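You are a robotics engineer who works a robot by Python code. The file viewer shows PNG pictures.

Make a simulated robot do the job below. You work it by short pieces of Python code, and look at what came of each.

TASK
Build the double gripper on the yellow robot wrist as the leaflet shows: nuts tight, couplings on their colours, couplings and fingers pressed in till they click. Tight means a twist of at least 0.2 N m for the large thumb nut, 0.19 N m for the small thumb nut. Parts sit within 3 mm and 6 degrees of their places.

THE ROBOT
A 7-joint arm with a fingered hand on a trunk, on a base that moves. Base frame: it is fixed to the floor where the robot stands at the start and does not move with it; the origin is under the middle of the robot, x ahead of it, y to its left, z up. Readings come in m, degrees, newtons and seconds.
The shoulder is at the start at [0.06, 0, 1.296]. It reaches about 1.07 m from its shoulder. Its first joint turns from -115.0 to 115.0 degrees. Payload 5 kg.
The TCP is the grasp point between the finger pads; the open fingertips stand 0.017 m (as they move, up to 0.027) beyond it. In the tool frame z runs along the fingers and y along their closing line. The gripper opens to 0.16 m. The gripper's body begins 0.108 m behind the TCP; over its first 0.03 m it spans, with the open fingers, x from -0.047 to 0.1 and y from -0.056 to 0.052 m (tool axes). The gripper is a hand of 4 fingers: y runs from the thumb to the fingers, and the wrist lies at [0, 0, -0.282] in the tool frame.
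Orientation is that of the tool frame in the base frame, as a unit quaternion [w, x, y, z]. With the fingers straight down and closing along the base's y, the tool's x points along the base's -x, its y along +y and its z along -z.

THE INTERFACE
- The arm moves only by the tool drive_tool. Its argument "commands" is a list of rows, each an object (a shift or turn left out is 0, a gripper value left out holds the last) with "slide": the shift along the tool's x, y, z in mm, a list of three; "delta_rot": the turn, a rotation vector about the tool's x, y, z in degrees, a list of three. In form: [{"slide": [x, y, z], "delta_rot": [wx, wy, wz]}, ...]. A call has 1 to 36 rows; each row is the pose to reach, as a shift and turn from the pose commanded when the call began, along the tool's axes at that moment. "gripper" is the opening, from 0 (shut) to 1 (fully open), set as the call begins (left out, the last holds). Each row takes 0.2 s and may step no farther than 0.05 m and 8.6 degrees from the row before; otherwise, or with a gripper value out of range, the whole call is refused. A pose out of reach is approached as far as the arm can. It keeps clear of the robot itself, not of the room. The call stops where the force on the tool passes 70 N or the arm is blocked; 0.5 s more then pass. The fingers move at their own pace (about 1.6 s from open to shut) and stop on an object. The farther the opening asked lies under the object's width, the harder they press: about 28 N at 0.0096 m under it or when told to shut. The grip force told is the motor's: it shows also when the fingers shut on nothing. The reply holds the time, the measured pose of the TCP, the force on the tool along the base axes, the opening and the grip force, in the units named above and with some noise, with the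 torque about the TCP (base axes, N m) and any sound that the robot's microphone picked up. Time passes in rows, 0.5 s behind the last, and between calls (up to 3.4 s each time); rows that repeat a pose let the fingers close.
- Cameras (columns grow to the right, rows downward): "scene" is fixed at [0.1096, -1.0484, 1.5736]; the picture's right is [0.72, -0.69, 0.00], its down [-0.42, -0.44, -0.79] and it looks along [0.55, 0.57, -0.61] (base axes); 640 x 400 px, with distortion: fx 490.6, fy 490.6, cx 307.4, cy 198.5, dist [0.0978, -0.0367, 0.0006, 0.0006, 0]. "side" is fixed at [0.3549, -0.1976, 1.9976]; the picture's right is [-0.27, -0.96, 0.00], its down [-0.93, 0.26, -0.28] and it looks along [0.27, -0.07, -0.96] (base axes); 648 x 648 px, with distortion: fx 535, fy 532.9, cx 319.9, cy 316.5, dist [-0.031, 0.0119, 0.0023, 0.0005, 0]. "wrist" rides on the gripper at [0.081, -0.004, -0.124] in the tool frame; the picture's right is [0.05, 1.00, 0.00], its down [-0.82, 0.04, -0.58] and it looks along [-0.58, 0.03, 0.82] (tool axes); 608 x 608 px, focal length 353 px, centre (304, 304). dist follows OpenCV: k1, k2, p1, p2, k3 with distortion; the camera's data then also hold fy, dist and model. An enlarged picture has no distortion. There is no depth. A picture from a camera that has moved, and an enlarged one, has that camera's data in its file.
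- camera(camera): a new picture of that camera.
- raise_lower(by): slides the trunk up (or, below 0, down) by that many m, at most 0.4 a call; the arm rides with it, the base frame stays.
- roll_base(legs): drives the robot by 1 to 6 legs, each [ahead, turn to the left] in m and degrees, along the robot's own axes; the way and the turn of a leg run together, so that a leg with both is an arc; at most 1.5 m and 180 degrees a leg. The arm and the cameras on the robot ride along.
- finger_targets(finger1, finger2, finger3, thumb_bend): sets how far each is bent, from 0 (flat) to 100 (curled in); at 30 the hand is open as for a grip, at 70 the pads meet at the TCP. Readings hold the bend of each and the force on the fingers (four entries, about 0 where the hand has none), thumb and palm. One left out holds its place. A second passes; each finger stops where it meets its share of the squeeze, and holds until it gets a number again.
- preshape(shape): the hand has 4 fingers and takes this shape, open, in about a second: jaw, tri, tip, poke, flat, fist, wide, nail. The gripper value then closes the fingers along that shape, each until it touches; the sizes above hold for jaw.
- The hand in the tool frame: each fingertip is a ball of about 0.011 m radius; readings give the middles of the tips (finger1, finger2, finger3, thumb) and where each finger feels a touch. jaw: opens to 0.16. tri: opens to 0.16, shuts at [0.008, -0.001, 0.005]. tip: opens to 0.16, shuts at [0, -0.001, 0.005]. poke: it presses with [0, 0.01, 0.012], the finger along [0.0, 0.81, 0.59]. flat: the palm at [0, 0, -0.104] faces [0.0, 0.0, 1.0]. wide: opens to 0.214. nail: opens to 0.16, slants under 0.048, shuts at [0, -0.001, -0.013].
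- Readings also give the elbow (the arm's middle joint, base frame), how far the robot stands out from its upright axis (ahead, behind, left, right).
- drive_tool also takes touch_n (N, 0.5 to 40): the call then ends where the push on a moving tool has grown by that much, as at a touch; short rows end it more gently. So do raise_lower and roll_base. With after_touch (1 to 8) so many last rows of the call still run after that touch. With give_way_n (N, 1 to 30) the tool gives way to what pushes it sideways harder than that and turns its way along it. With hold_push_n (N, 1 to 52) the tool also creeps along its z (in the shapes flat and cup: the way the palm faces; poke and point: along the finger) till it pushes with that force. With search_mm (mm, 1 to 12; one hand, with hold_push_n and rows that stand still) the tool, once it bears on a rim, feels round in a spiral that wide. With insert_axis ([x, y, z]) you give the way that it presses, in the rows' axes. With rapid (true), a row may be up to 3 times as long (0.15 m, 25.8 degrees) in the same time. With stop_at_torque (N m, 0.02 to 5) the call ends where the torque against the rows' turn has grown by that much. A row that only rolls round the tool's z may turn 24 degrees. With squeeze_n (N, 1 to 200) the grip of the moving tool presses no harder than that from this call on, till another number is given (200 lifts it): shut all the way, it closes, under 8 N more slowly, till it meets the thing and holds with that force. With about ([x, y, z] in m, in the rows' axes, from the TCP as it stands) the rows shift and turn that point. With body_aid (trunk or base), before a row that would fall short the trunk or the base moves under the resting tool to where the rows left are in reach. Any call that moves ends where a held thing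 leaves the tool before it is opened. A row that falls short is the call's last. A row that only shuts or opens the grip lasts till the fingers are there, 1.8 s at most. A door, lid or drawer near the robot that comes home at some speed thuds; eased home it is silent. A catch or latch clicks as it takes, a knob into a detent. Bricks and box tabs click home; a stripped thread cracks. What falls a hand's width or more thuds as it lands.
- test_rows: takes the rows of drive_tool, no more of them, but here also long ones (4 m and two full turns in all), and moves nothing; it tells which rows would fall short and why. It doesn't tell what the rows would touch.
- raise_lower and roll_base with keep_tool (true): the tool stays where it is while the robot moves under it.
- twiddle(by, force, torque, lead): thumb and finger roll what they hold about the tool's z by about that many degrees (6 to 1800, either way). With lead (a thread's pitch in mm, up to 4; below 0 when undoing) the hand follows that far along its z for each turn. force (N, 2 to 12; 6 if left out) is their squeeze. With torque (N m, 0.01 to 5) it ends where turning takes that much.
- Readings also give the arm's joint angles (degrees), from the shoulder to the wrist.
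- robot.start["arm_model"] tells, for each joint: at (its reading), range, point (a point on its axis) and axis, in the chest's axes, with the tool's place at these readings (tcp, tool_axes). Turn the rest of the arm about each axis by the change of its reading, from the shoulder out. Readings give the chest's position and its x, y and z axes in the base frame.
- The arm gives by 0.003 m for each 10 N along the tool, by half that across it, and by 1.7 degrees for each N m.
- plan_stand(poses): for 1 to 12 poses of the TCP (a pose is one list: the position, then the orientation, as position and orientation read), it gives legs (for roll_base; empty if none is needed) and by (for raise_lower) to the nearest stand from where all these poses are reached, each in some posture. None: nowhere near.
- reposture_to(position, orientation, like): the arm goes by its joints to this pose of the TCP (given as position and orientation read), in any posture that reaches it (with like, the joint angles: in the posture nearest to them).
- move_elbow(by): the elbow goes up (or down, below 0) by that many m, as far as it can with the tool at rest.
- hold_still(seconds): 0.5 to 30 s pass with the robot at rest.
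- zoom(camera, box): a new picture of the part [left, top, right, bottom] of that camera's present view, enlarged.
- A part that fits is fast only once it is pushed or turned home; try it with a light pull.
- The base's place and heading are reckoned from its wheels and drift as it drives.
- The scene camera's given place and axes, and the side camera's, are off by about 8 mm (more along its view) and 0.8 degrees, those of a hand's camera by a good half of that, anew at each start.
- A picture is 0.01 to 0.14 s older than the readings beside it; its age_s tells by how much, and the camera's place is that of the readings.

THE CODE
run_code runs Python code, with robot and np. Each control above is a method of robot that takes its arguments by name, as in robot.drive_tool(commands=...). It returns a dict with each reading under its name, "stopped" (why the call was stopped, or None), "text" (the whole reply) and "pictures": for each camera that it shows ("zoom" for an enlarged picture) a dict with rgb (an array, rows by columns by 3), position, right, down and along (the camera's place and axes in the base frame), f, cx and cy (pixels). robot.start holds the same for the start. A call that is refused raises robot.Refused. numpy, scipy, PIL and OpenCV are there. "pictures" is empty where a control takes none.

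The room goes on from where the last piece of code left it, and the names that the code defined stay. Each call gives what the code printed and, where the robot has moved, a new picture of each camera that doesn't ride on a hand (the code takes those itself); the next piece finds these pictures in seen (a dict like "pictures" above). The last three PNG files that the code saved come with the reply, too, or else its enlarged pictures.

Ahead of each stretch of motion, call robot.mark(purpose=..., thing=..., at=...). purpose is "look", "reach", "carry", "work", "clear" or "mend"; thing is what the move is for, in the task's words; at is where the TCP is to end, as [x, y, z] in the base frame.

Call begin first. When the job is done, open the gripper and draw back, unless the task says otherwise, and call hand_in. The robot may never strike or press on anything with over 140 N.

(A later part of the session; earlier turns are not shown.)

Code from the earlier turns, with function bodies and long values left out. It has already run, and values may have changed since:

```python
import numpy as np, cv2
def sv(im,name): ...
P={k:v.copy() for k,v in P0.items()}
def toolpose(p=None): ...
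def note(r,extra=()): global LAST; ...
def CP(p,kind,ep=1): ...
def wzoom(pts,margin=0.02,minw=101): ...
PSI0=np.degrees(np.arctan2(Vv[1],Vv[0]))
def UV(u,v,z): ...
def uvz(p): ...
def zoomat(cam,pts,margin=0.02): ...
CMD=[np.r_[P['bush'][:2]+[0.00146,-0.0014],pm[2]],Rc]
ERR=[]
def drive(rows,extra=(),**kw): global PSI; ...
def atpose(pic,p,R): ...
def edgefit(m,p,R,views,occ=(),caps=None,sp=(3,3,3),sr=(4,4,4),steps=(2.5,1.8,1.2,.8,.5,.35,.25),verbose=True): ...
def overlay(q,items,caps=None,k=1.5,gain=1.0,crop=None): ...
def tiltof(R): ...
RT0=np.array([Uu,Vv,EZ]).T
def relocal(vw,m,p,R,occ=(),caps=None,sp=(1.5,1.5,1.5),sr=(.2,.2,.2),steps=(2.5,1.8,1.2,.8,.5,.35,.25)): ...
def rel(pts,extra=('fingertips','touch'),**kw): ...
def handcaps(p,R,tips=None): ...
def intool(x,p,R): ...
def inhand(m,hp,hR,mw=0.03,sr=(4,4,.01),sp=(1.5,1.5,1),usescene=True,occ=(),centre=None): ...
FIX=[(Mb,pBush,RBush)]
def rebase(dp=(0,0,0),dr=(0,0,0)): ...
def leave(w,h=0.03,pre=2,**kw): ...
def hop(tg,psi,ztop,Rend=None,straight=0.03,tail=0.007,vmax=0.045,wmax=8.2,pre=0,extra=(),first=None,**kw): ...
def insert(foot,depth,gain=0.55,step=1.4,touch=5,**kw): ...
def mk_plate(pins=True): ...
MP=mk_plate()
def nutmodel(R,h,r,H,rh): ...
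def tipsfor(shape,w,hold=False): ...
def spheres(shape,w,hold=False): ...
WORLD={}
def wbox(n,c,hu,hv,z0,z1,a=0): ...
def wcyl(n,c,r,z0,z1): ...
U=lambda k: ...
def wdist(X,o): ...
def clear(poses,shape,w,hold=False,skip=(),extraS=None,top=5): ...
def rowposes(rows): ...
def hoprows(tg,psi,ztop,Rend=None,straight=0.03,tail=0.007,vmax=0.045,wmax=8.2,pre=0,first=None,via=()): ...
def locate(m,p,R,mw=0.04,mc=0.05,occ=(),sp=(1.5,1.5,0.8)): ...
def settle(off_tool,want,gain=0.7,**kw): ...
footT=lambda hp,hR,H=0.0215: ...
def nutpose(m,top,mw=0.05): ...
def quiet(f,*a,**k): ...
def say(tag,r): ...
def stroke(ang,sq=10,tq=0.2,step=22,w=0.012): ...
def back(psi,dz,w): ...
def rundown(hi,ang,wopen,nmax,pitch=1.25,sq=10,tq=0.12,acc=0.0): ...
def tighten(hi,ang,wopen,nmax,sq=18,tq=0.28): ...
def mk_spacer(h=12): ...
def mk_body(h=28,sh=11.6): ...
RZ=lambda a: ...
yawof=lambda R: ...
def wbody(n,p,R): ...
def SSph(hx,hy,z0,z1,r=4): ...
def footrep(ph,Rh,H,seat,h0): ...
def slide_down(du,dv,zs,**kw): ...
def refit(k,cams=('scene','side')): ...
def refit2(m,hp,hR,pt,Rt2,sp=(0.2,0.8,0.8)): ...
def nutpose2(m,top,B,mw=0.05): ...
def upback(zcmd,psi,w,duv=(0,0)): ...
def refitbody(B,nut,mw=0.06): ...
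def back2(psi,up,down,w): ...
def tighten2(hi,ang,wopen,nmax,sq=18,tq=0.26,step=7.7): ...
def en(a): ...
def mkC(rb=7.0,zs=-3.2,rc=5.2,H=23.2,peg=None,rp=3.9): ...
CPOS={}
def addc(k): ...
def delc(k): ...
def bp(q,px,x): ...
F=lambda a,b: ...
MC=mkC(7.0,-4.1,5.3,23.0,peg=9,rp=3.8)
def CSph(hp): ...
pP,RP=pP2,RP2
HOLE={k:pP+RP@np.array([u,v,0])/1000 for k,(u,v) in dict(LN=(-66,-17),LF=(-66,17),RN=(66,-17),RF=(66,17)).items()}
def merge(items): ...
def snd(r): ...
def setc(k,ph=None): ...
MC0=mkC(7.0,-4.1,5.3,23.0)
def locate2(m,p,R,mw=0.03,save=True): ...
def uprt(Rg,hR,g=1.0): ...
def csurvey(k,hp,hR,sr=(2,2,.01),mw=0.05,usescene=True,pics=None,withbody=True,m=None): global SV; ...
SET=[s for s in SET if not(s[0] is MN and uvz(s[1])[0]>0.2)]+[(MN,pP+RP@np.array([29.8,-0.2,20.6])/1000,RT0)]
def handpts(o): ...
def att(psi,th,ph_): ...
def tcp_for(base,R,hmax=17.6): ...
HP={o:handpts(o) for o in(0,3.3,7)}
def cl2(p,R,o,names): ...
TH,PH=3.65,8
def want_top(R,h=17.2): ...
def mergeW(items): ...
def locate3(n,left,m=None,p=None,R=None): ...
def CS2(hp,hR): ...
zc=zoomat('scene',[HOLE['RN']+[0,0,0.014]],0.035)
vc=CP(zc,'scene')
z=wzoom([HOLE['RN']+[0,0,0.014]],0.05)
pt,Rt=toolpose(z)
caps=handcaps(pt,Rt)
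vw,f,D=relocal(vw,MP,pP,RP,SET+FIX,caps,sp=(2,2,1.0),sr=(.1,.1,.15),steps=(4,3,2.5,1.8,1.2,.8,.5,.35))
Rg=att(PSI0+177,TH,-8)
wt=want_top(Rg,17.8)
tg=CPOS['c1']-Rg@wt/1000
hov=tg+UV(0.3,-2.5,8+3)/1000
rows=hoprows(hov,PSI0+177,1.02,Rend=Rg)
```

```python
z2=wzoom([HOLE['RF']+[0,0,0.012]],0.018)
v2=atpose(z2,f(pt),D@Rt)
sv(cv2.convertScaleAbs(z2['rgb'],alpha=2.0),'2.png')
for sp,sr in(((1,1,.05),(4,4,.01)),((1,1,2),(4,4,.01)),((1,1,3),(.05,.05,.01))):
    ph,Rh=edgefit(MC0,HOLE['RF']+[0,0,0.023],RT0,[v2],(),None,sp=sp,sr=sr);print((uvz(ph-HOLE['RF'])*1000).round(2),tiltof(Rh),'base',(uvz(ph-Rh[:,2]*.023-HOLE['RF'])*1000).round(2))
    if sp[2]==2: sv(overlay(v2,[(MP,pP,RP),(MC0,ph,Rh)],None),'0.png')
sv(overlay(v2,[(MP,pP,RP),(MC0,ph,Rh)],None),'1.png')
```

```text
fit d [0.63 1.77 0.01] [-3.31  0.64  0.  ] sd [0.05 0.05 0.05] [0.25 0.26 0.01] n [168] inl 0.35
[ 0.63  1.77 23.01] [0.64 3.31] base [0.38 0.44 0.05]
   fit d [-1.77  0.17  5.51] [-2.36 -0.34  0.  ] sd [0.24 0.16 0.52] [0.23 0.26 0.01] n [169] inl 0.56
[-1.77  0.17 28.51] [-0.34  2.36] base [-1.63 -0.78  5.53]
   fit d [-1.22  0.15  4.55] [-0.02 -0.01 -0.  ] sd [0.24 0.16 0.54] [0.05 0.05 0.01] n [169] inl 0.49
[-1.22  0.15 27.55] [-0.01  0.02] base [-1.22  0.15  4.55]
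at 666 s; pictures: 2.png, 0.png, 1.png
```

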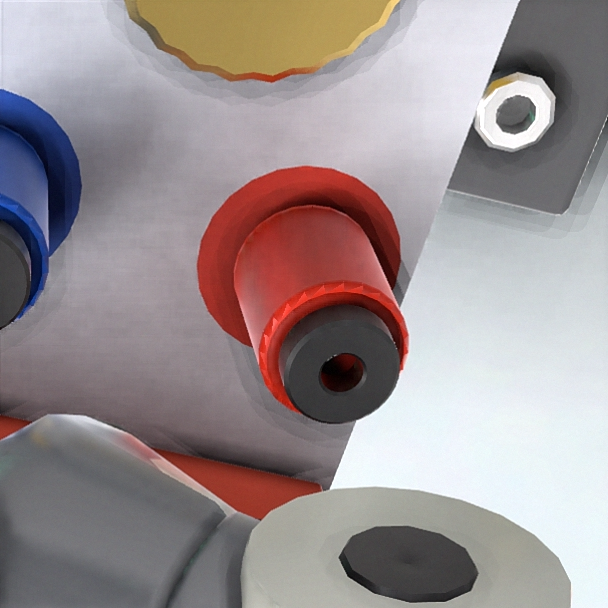

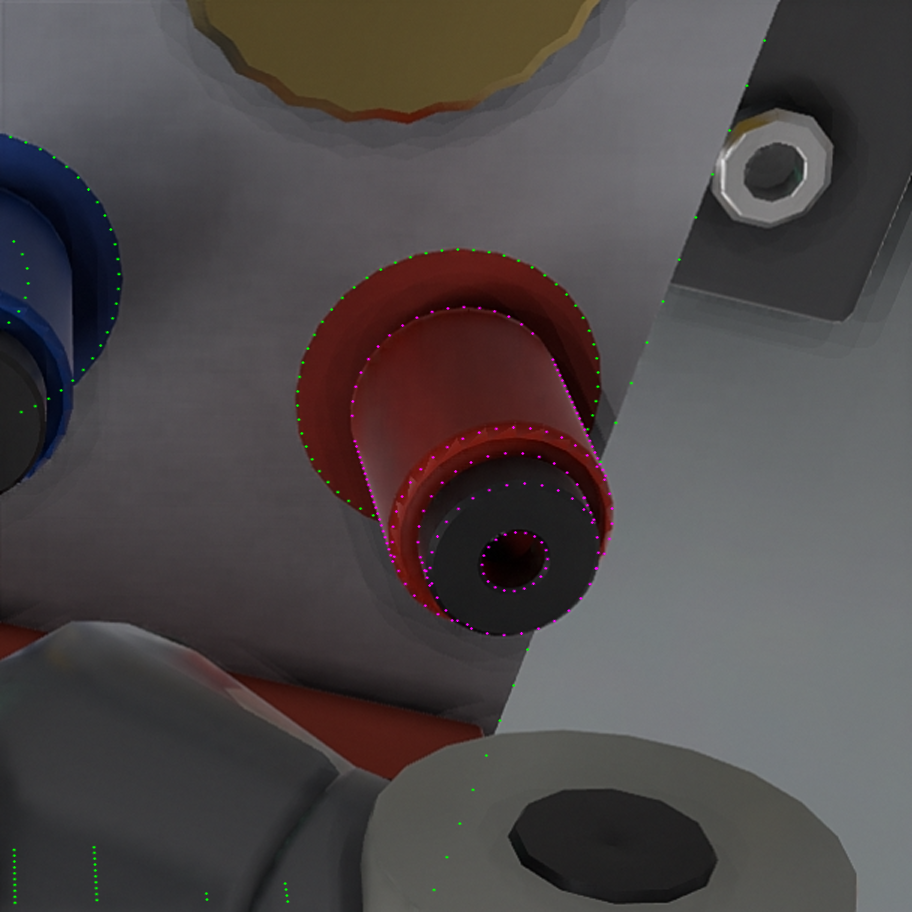

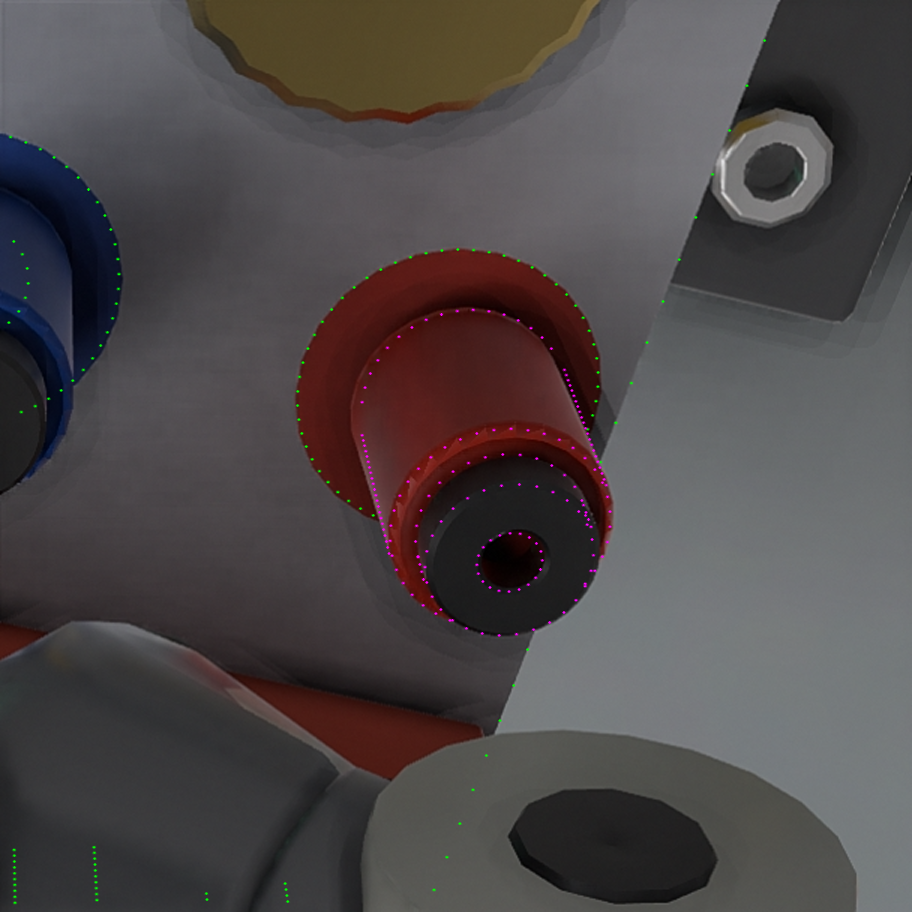

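```python
V_RF=dict(v2);V_R=dict(vw)
robot.mark(purpose='reach',thing='red coupling',at=[float(x) for x in tg])
r=drive(rows,('fingertips',),gripper=0.026/0.16,squeeze_n=16)
o,pt3,Rt3=locate3('c1',('c1',))
print('want',wt,'move uvz',uvz(Rt3@(o-wt)).round(2))
```

```text
t 670.5 stop None pos [0.6286, 0.1174, 0.8459] F [0.0, 0.1, 0.3] T [0.01, 0.01, 0.0] w 0.0254 gf 0.0 ff [0.0, 0.0, 0.0, 0.1, 0.1, 0.0]
   | fingertips: [[0.0302, 0.122, -0.0132], [0.0003, 0.0228, 0.0072], [-0.0296, 0.1249, -0.0147], [0.0, -0.0259, 0.0044]]
   | joints allow a turn about the tool's z of: [90.0, -350.0]
   rows 22 uvz [-231.58  596.73  847.08] meas-cmd uvz [-1.69  3.24 -1.07] rot [-0.11 -0.15 -0.41] psi-PSI0 176.08 j [-71.9, 62.8, -24.2, 93.9, 19.4, 32.5, 120.3]
   fit d [-0.55 -0.8   0.95] [0.02 0.   0.04] sd [0.1  0.13 0.28] [0.1  0.09 0.08] n [223] inl 0.88
   wide: part in tool [-0.91 -1.41  8.97] tool-cmd [-0.08  2.25 -1.8 ] -reading [ 1.08 -0.52  0.44]
   near: part in tool [-1.05 -1.3   8.95]
want [ 0.1237 -0.5722 -0.1389] move uvz [-0.12  0.1  -9.19]
at 671 s; pictures: scene, side, 1.png
```

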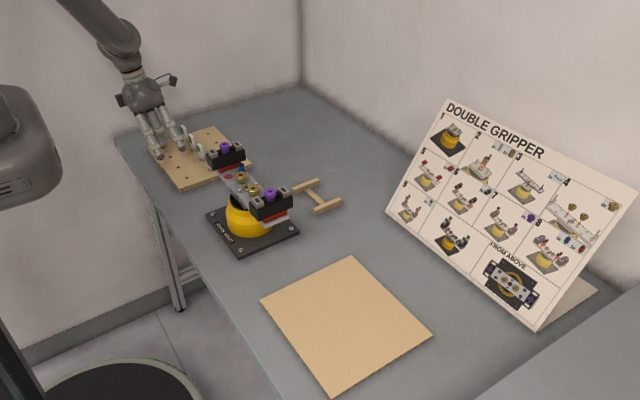

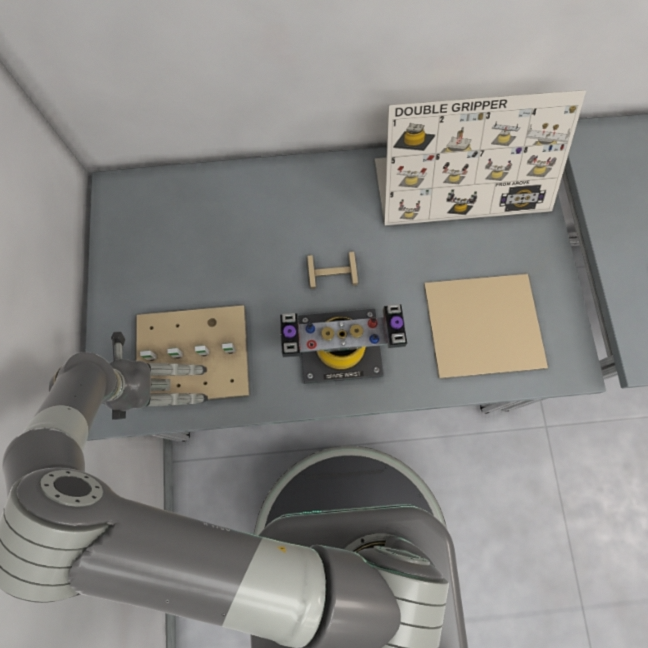

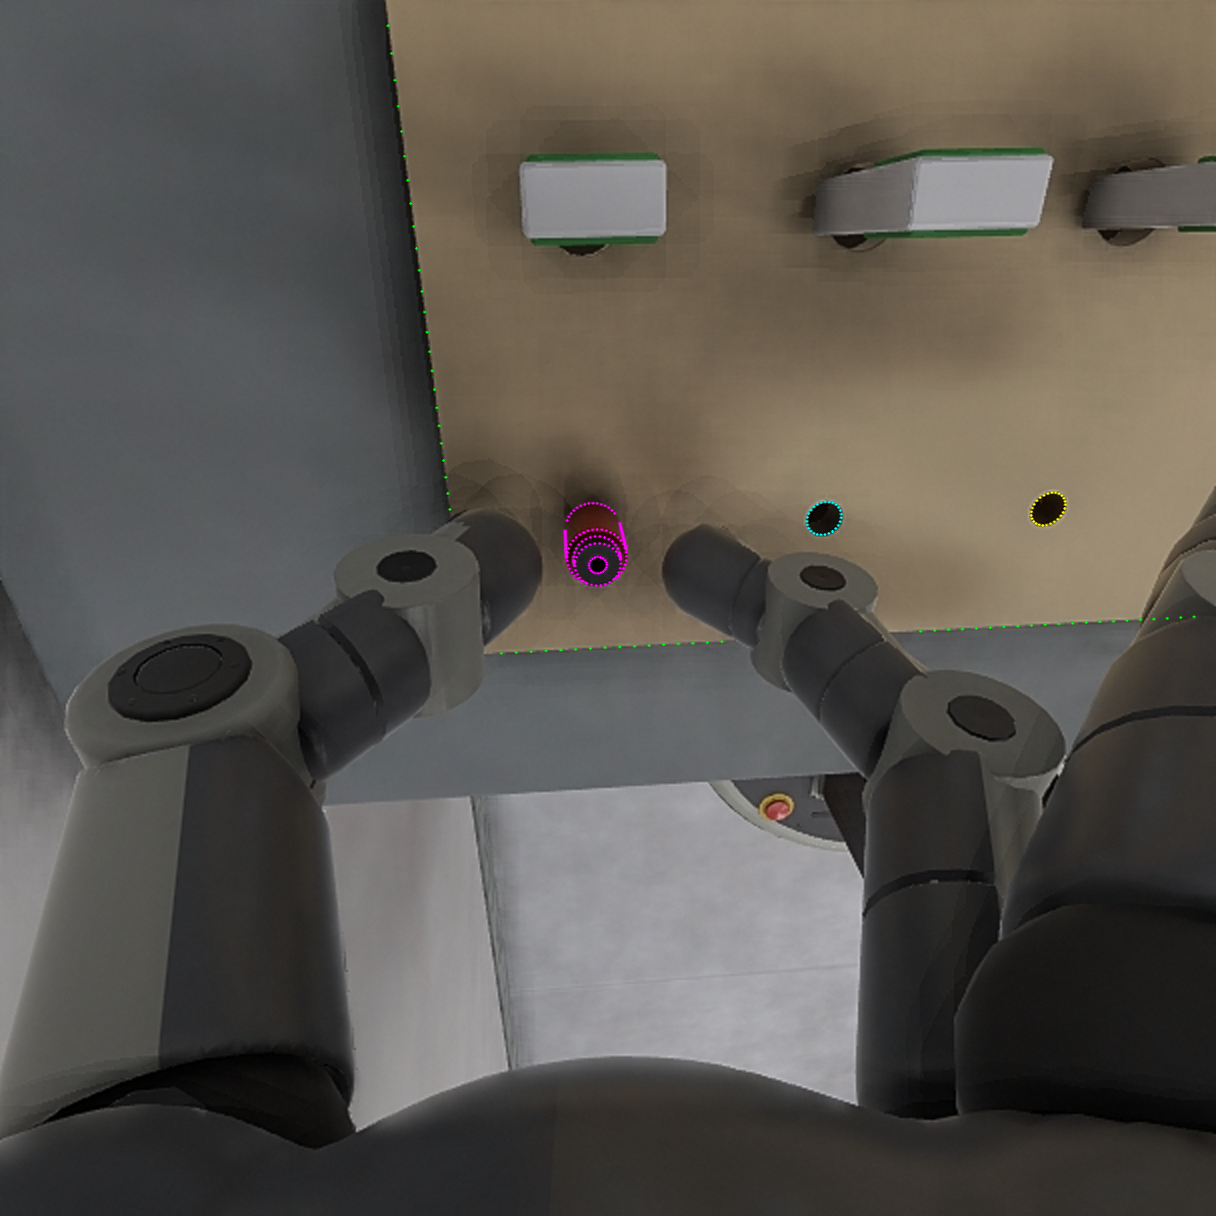

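```python
print('elbow uvz',(uvz(np.array(LAST['elbow']))*1000).round())
zs=zoomat('side',[HOLE['RF']+[0,0,0.012],HOLE['RN']],0.03);vs=CP(zs,'side')
vs,f_,D_=relocal(vs,merge([(MP,pP,RP)]+FIX),pP,RP,SET+FIX,None,sp=(1.5,1.5,.5),sr=(.01,.01,.05),steps=(2.5,1.8,1.2,.8,.5))
for k in('RF','RN'):
    ph,Rh=edgefit(MC0,HOLE[k]+[0,0,0.023],RT0,[vs,V_RF if k=='RF' else V_R],(),None,sp=(1,1,2),sr=(4,4,.01));print(k,(uvz(ph-HOLE[k])*1000).round(2),tiltof(Rh),'base',(uvz(ph-Rh[:,2]*.023-HOLE[k])*1000).round(2))
sv(overlay(vs,[(MP,pP,RP)]+SET+FIX,None,k=2),'0.png');sv(cv2.resize(zs['rgb'],None,fx=2,fy=2,interpolation=cv2.INTER_CUBIC),'1.png')
VF_c1=[]
for n in('f1','f2'):
    z=wzoom([P[n]-[0,0,0.02]],0.035);VF_c1.append(atpose(z,pt3,Rt3))
sv(np.hstack([v['rgb'] for v in VF_c1]),'2.png')
print({n:(uvz(P[n])*1000).round(1) for n in('f1','f2','f3','f4')})
```

```text
elbow uvz [-139.  352. 1441.]
   fit d [-0.11  0.05  0.05] [-0.   -0.    0.02] sd [0.06 0.12 0.45] [0.01 0.01 0.04] n [672] inl 0.63
   fit d [-0.12  1.    2.34] [-2.82  0.84 -0.  ] sd [0.09 0.07 0.22] [0.21 0.24 0.01] n [178, 168] inl 0.54
RF [-0.12  1.   25.34] [0.84 2.82] base [-0.46 -0.13  2.37]
   fit d [-0.23 -0.79  0.95] [ 1.38  0.08 -0.  ] sd [0.09 0.04 0.21] [0.22 0.27 0.01] n [175, 171] inl 0.53
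RN [-0.23 -0.79 23.95] [ 0.08 -1.38] base [-0.26 -0.24  0.95]
{'f1': array([-229. ,  664.4,  864.6]), 'f2': array([-169.7,  664.7,  864.5]), 'f3': array([-109.7,  664.7,  864.6]), 'f4': array([-50.2, 664.7, 864.6])}
at 671 s; pictures: 0.png, 1.png, 2.png
```

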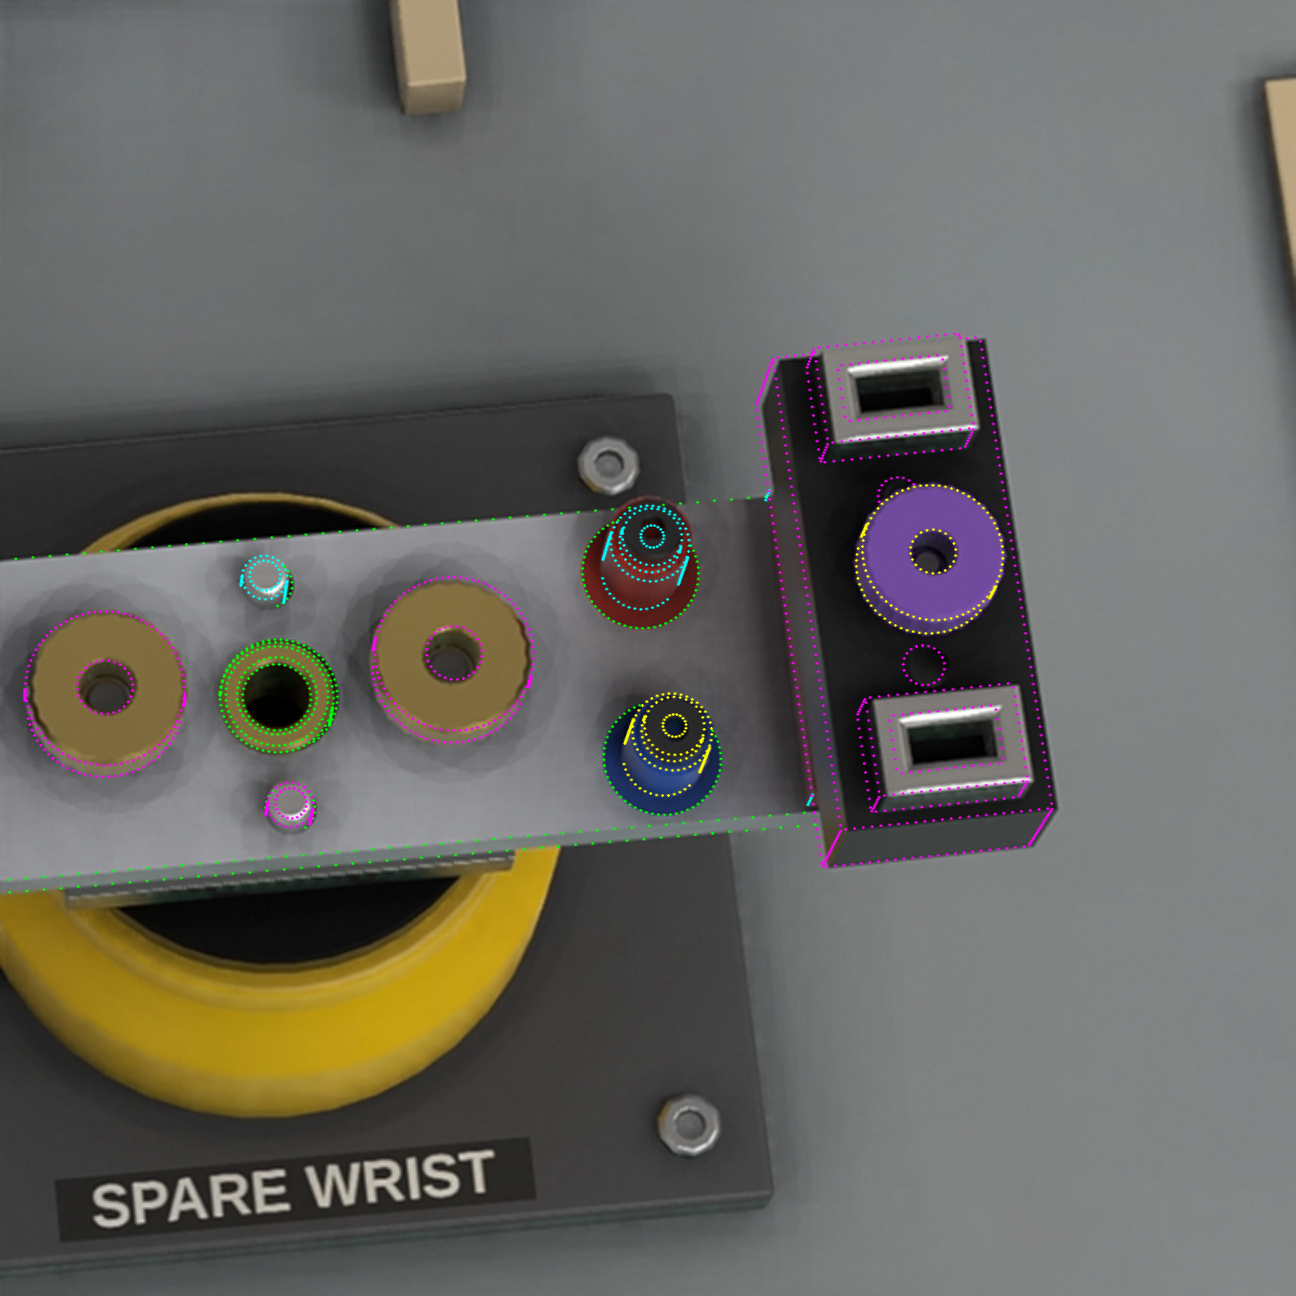

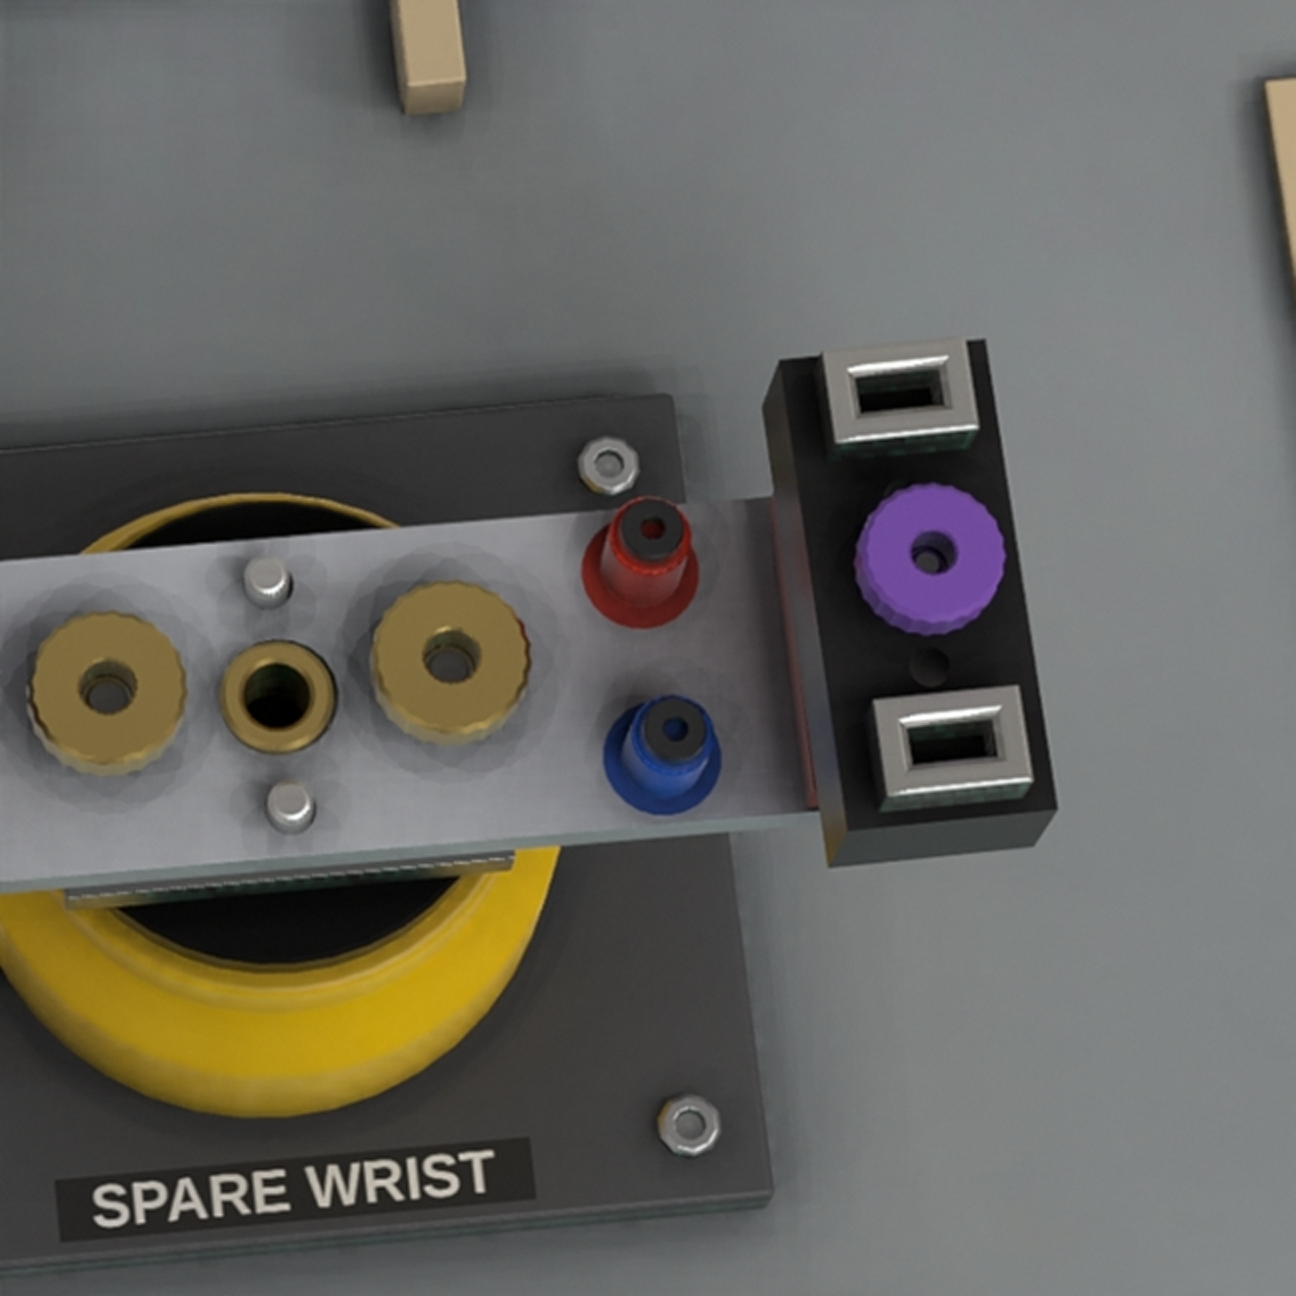

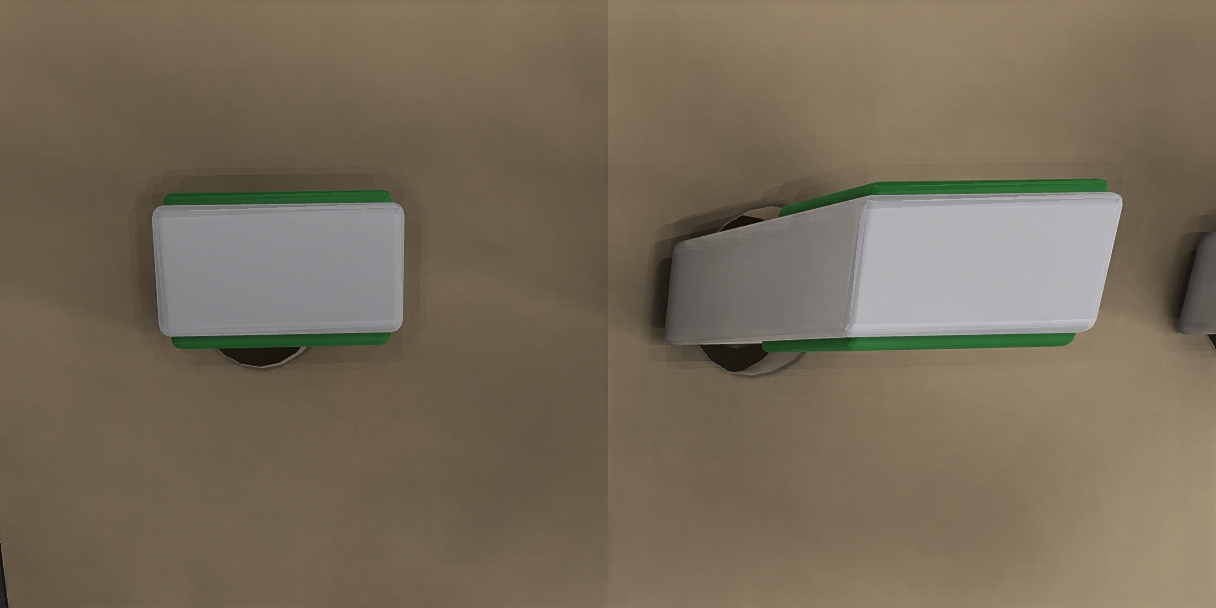

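```python
r=rel([(0,0,-3),(-0.1,0.1,-6),(-0.1,0.1,-8),(-0.1,0.1,-8.7)],touch_n=3)
o,pt3,Rt3=locate3('c1',('c1',))
print('want',wt,'move uvz',uvz(Rt3@(o-wt)).round(2))
```

```text
t 671.6 stop None pos [0.6285, 0.1177, 0.8373] F [0.2, -1.0, 0.6] T [-0.02, -0.03, -0.01] w 0.0254 gf 0.0 ff [0.0, 0.1, 0.1, 0.0, 0.2, 0.0]
   | fingertips: [[0.0302, 0.122, -0.0132], [0.0003, 0.0228, 0.0072], [-0.0296, 0.1249, -0.0147], [0.0, -0.0259, 0.0044]]
   | joints allow a turn about the tool's z of: [90.0, -350.0]
   rows 4 uvz [-232.68  595.66  839.56] meas-cmd uvz [-2.69  2.07  0.11] rot [-0.09 -0.14 -0.47] psi-PSI0 176.03 j [-71.7, 63.9, -23.9, 93.2, 19.8, 32.0, 120.4]
   cmd moved [-0.1  0.1 -8.7] reading uvz [-231.3  596.1  837.3]
   fit d [ 0.11 -0.79  0.65] [0.03 0.   0.02] sd [0.1  0.13 0.27] [0.1  0.09 0.08] n [207] inl 0.87
   wide: part in tool [ 0.34 -0.04  0.79] tool-cmd [-0.82  2.1  -1.44] -reading [ 0.52 -0.42  0.71]
   near: part in tool [0.1  0.05 0.76]
want [ 0.1237 -0.5722 -0.1389] move uvz [ 0.69  0.06 -0.85]
at 672 s; pictures: scene, side, 1.png
```

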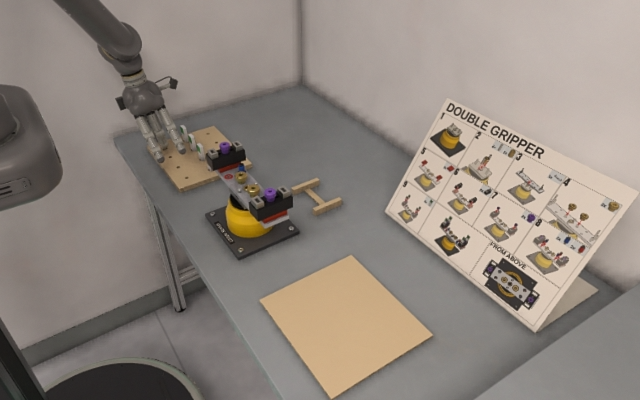

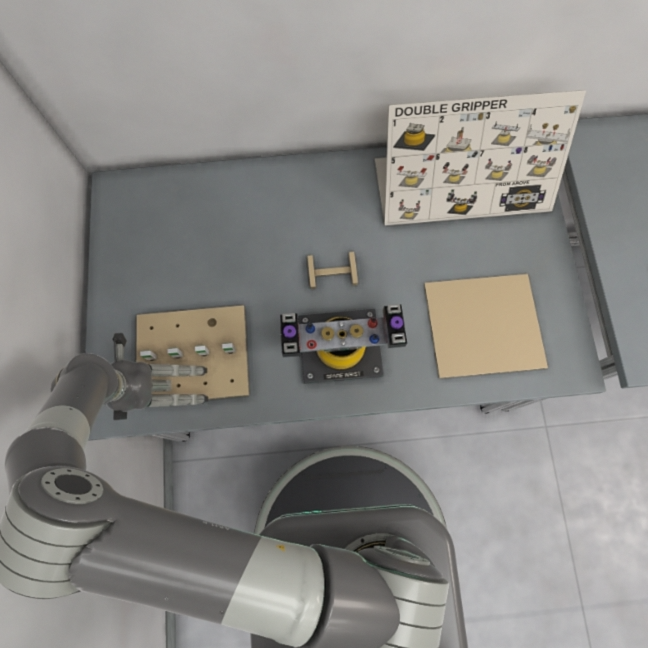

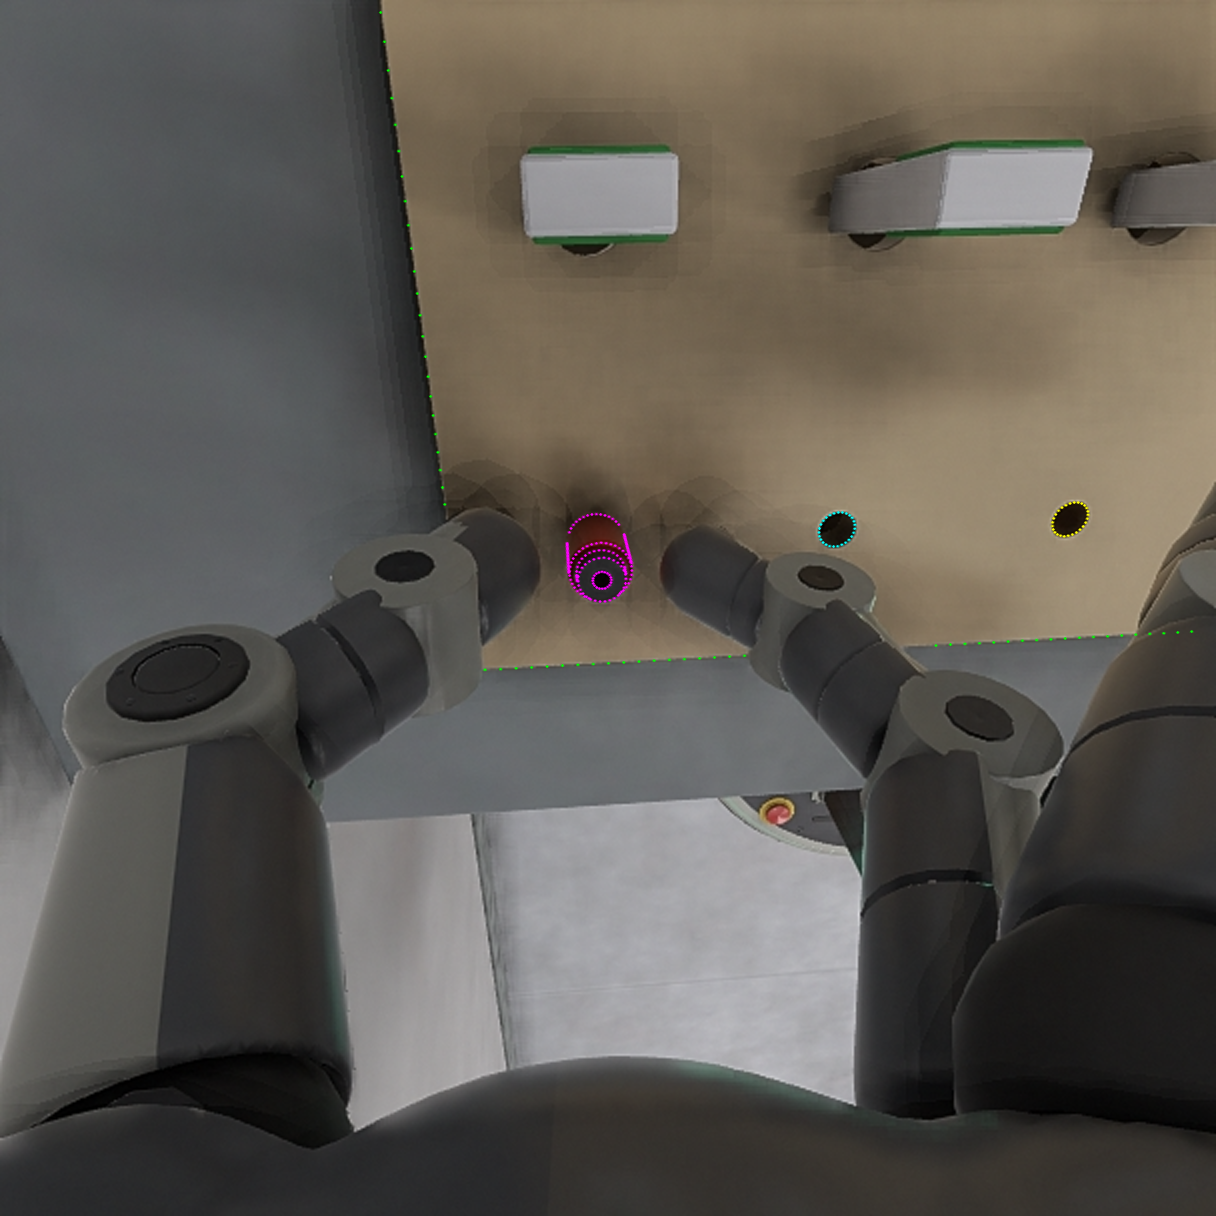

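```python
r=rel([(0.6,0,-0.6)]*4,gripper=0,squeeze_n=16)
robot.mark(purpose='carry',thing='red coupling',at=[float(x) for x in HOLE['LN']+[0,0,0.027]])
pg,Rg_=toolpose()
r=rel([(0,0,z) for z in (2,5,9,14,20,27,33)])
hp,hR=inhand(MC,np.array([0.1,-0.9,0.0])/1000,Rg_.T@RT0,mw=0.03)
```

```text
t 673.3 stop None pos [0.628, 0.1173, 0.8365] F [0.1, -0.7, -1.0] T [-0.02, -0.02, -0.03] w 0.0107 gf 16.2 ff [0.1, 14.3, 0.0, 0.1, 14.5, 0.0]
   | mean force: [0.49, -0.03, -0.28]
   | fingertips: [[0.0303, 0.1048, -0.0003], [0.0006, 0.0145, 0.0062], [-0.0299, 0.1054, -0.0003], [0.0, -0.0179, 0.0029]]
   | touch: [-, [0.0013, 0.0062, 0.0057], -, [0.0013, -0.0071, 0.0043]]
   | joints allow a turn about the tool's z of: [90.0, -350.0]
   rows 4 uvz [-229.87  595.63  837.29] meas-cmd uvz [-0.49  2.04 -1.56] rot [-0.12 -0.09 -0.58] psi-PSI0 175.92 j [-71.7, 63.9, -23.8, 93.3, 19.9, 31.8, 120.4]
   cmd moved [ 0.6  0.  -0.6] reading uvz [-230.8  595.7  836.5]
t 675.1 stop None pos [0.628, 0.1182, 0.871] F [-0.8, 0.0, -1.2] T [-0.03, 0.04, 0.02] w 0.0107 gf 16.0 ff [0.0, 14.4, 0.1, 0.0, 14.4, 0.0]
   | fingertips: [[0.03, 0.0956, 0.0043], [0.0006, 0.0145, 0.0062], [-0.0299, 0.1054, -0.0003], [0.0, -0.0179, 0.0029]]
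   | touch: [-, [0.0007, 0.0061, 0.0047], -, [-0.0008, -0.0073, 0.0035]]
   | joints allow a turn about the tool's z of: [90.0, -350.0]
   rows 7 uvz [-230.02  594.33  871.36] meas-cmd uvz [-0.63  0.74 -0.49] rot [-0.19 -0.06 -0.39] psi-PSI0 176.12 j [-72.9, 60.0, -25.4, 95.4, 18.5, 34.2, 119.8]
   cmd moved [-0.  0. 33.] reading uvz [-231.7  595.5  871. ]
   fit d [0.42 0.02 1.24] [ 0.65 -0.5   0.  ] sd [0.07 0.3  0.62] [0.28 0.26 0.01] n [91] inl 0.46
   fit d [0.01 0.4  0.12] [0. 0. 0.] sd [1.03 0.32 0.63] [0.01 0.01 0.01] n [18] inl 1.0
   fit d [0.41 0.01 1.22] [ 0.06 -0.06  0.  ] sd [0.05 0.12 0.23] [0.22 0.25 0.01] n [92, 20] inl 0.58
   fit d [-0.01  0.    0.  ] [0. 0. 0.] sd [1.03 0.31 0.62] [0.01 0.01 0.01] n [20] inl 1.0
   fit d [0.41 0.01 1.21] [ 0. -0.  0.] sd [0.05 0.12 0.23] [0.22 0.25 0.01] n [92, 20] inl 0.58
   in tool [ 0.28 -0.42 -1.17] axis in tool deg [7.11 3.2 ] tilt uv [-0.53 -0.65]
at 675 s; pictures: scene, side, 0.png, 1.png
```

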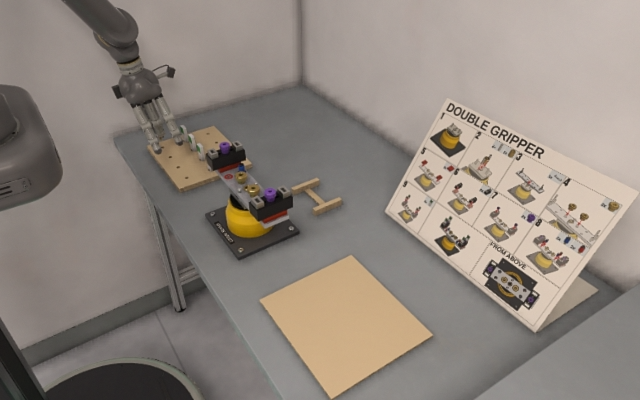

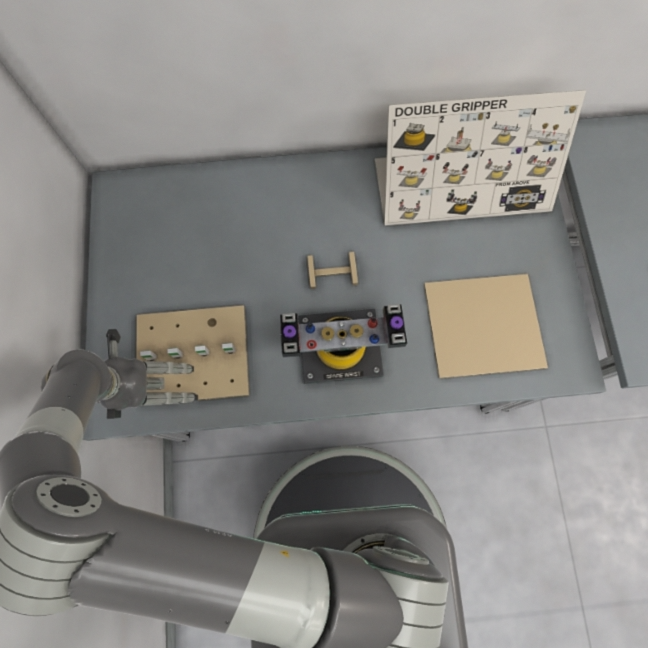

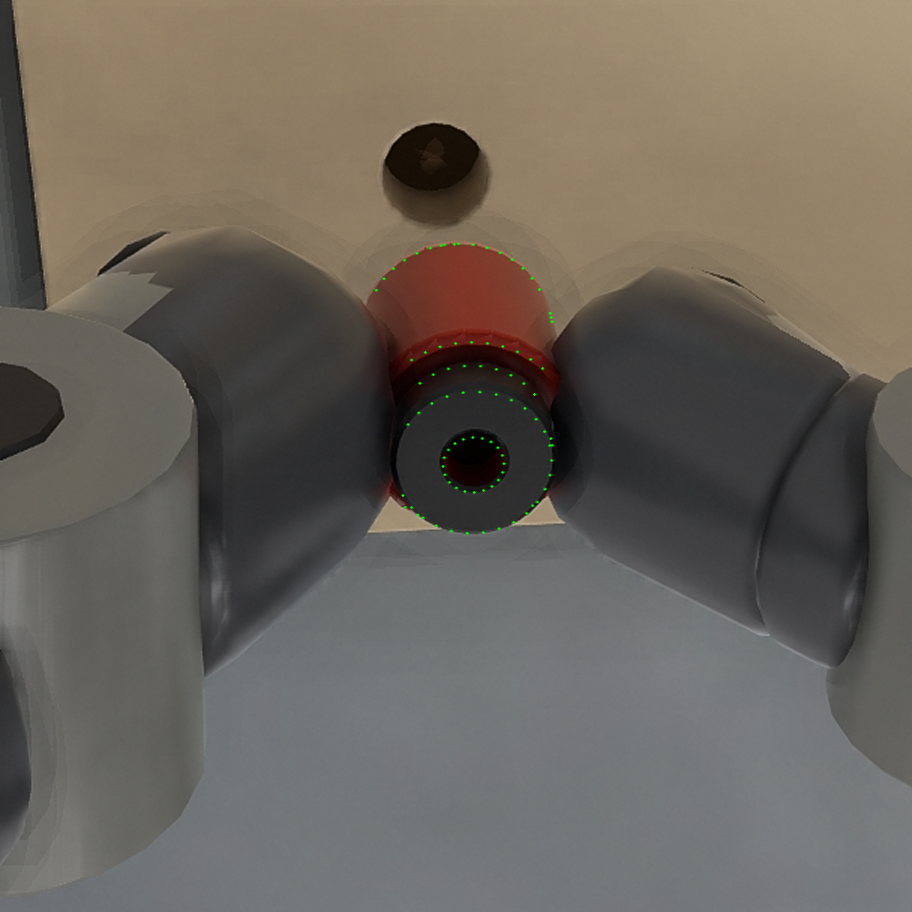

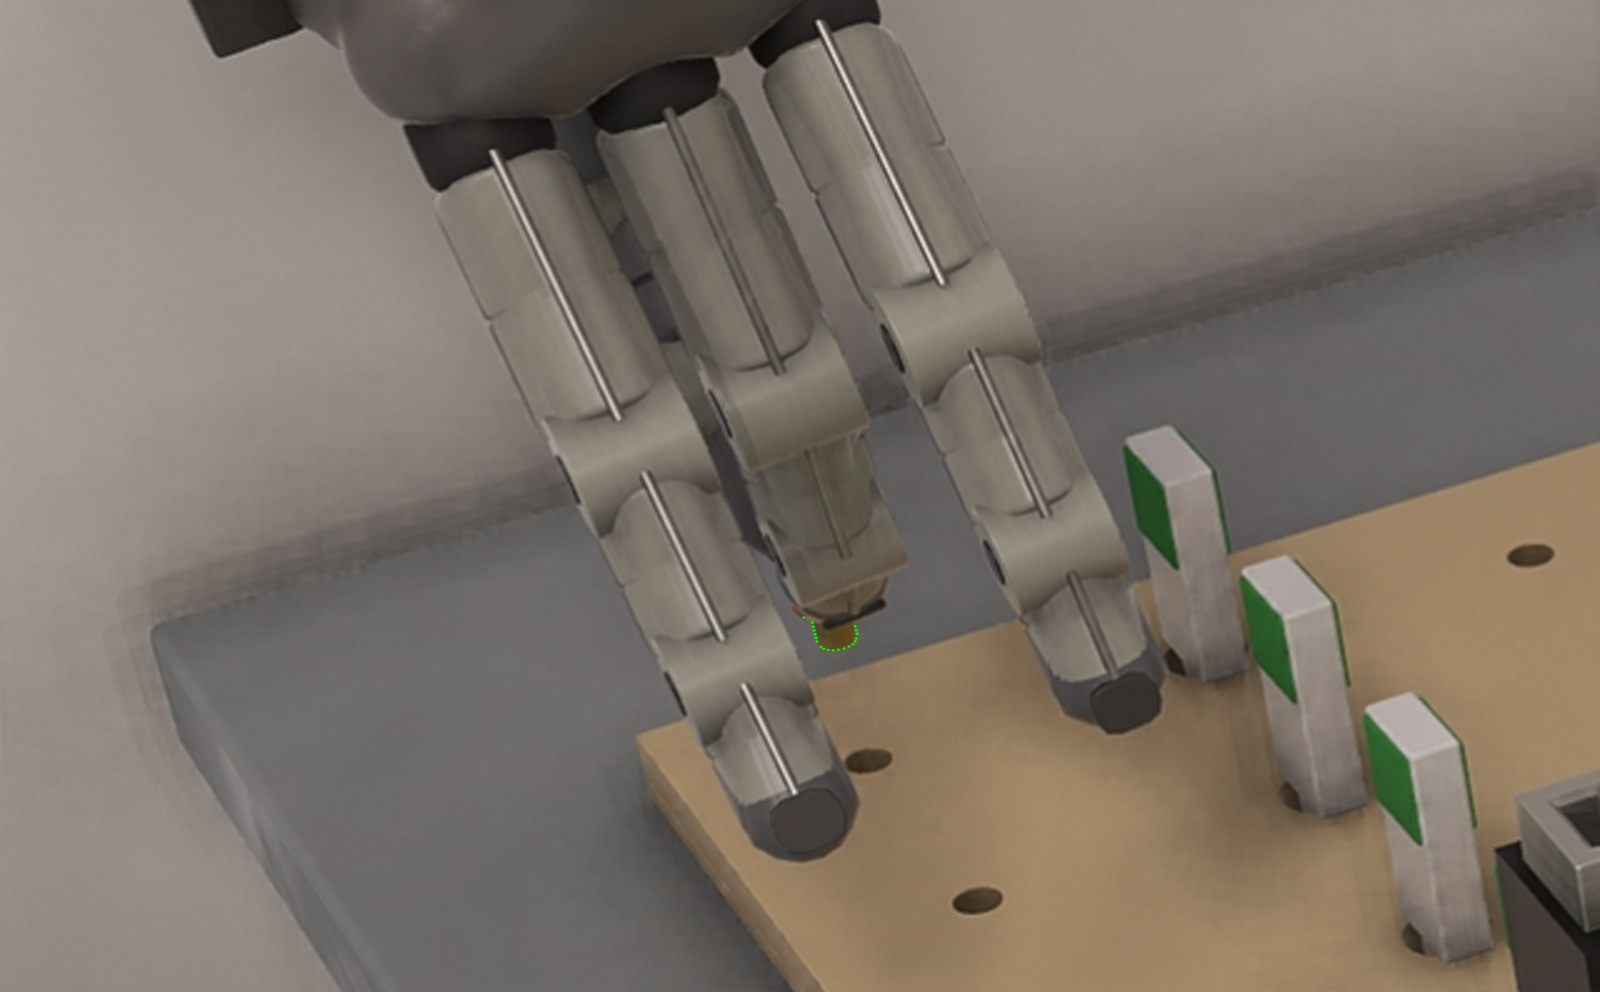

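```python
WORLD.pop('c1');print(HP.keys(),[list(HP[k].keys()) for k in HP])
names=['plate','bL','bLsN','bLsF','nL','nutL','CLF','CLFt','spL','dowel-1','dowel+1']
for psi in (240,245,248,251.5,255,259):
    Rq=uprt(att(PSI0+psi,TH,-8),hR,0.8)
    out=[]
    for dep in(4.3,9):
        top=HOLE['LN']+[0,0,0.032-dep/1000];p=top-Rq@hp
        for o in HP:
            c=cl2(p,Rq,o,names);out.append((dep,o,[(k,round(v,1)) for k,v in sorted(c.items(),key=lambda x:x[1])[:3]]))
    print(psi);[print('   ',x) for x in out]
```

```text
dict_keys([0, 3.3, 7]) [['f', 'fn', 't', 'tn'], ['f', 'fn', 't', 'tn'], ['f', 'fn', 't', 'tn']]
240
    (4.3, 0, [('t:bL', -2.7), ('f:nutL', 2.6), ('tn:bL', 3.3)])
    (4.3, 3.3, [('t:bL', -2.7), ('f:nutL', 1.3), ('tn:bL', 1.6)])
    (4.3, 7, [('t:bL', -2.9), ('tn:bL', -0.2), ('f:nutL', 0.4)])
    (9, 0, [('t:bL', -2.7), ('f:nutL', 0.3), ('f:CLFt', 1.9)])
    (9, 3.3, [('t:bL', -2.7), ('f:nutL', -0.2), ('f:CLF', 1.5)])
    (9, 7, [('t:bL', -2.9), ('f:nutL', -1.0), ('f:CLF', 0.5)])
245
    (4.3, 0, [('t:bL', -0.7), ('f:CLFt', 3.2), ('fn:CLF', 3.5)])
    (4.3, 3.3, [('t:bL', -0.4), ('fn:CLF', 0.9), ('f:CLF', 1.4)])
    (4.3, 7, [('fn:CLF', -0.9), ('t:bL', -0.5), ('f:CLF', 0.3)])
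    (9, 0, [('t:bL', -0.7), ('f:nutL', 0.6), ('f:CLF', 1.4)])
    (9, 3.3, [('t:bL', -0.4), ('f:CLF', -0.1), ('f:CLFt', 0.6)])
    (9, 7, [('f:CLF', -1.0), ('fn:CLF', -0.9), ('t:bL', -0.5)])
248
    (4.3, 0, [('t:bL', 0.6), ('f:CLFt', 2.5), ('f:CLF', 3.0)])
    (4.3, 3.3, [('fn:CLF', 0.3), ('f:CLFt', 0.5), ('f:CLF', 0.6)])
    (4.3, 7, [('fn:CLF', -2.2), ('f:CLFt', -0.6), ('f:CLF', -0.4)])
    (9, 0, [('f:CLFt', 0.3), ('t:bL', 0.6), ('f:CLF', 0.7)])
    (9, 3.3, [('f:CLF', -1.2), ('f:CLFt', -0.7), ('fn:CLF', 0.3)])
    (9, 7, [('fn:CLF', -2.2), ('f:CLF', -1.9), ('f:CLFt', -1.2)])
251.5
    (4.3, 0, [('f:CLFt', 1.6), ('f:CLF', 2.4), ('t:bL', 2.5)])
    (4.3, 3.3, [('f:CLFt', -0.4), ('fn:CLF', 0.1), ('f:CLF', 0.3)])
    (4.3, 7, [('fn:CLF', -3.2), ('f:CLFt', -1.4), ('fn:CLFt', -1.4)])
    (9, 0, [('f:CLFt', -0.3), ('f:CLF', 0.1), ('t:bL', 2.5)])
    (9, 3.3, [('f:CLFt', -1.9), ('f:CLF', -1.6), ('fn:CLF', 0.1)])
    (9, 7, [('f:CLF', -3.2), ('fn:CLF', -3.2), ('f:CLFt', -2.5)])
255
    (4.3, 0, [('f:CLFt', 0.8), ('f:CLF', 1.6), ('fn:CLF', 3.7)])
    (4.3, 3.3, [('f:CLFt', -0.9), ('f:CLF', -0.3), ('fn:CLF', 0.3)])
    (4.3, 7, [('fn:CLF', -3.4), ('f:CLFt', -2.1), ('f:CLF', -1.7)])
    (9, 0, [('f:CLFt', -1.0), ('f:CLF', -0.6), ('fn:CLF', 3.7)])
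    (9, 3.3, [('f:CLFt', -2.9), ('f:CLF', -2.4), ('fn:CLF', 0.3)])
    (9, 7, [('f:CLFt', -4.1), ('f:CLF', -3.8), ('fn:CLF', -3.4)])
259
    (4.3, 0, [('f:CLFt', -0.1), ('f:CLF', 1.1), ('fn:CLF', 4.3)])
    (4.3, 3.3, [('f:CLFt', -1.7), ('f:CLF', -0.7), ('fn:CLF', 1.0)])
    (4.3, 7, [('f:CLFt', -2.9), ('fn:CLF', -2.6), ('f:CLF', -2.2)])
    (9, 0, [('f:CLFt', -2.0), ('f:CLF', -1.3), ('fn:plate', 4.1)])
    (9, 3.3, [('f:CLFt', -3.3), ('f:CLF', -2.9), ('fn:CLF', 1.0)])
    (9, 7, [('f:CLFt', -4.7), ('f:CLF', -4.2), ('fn:CLF', -2.6)])
at 675 s; pictures: none, as the robot has not moved
```

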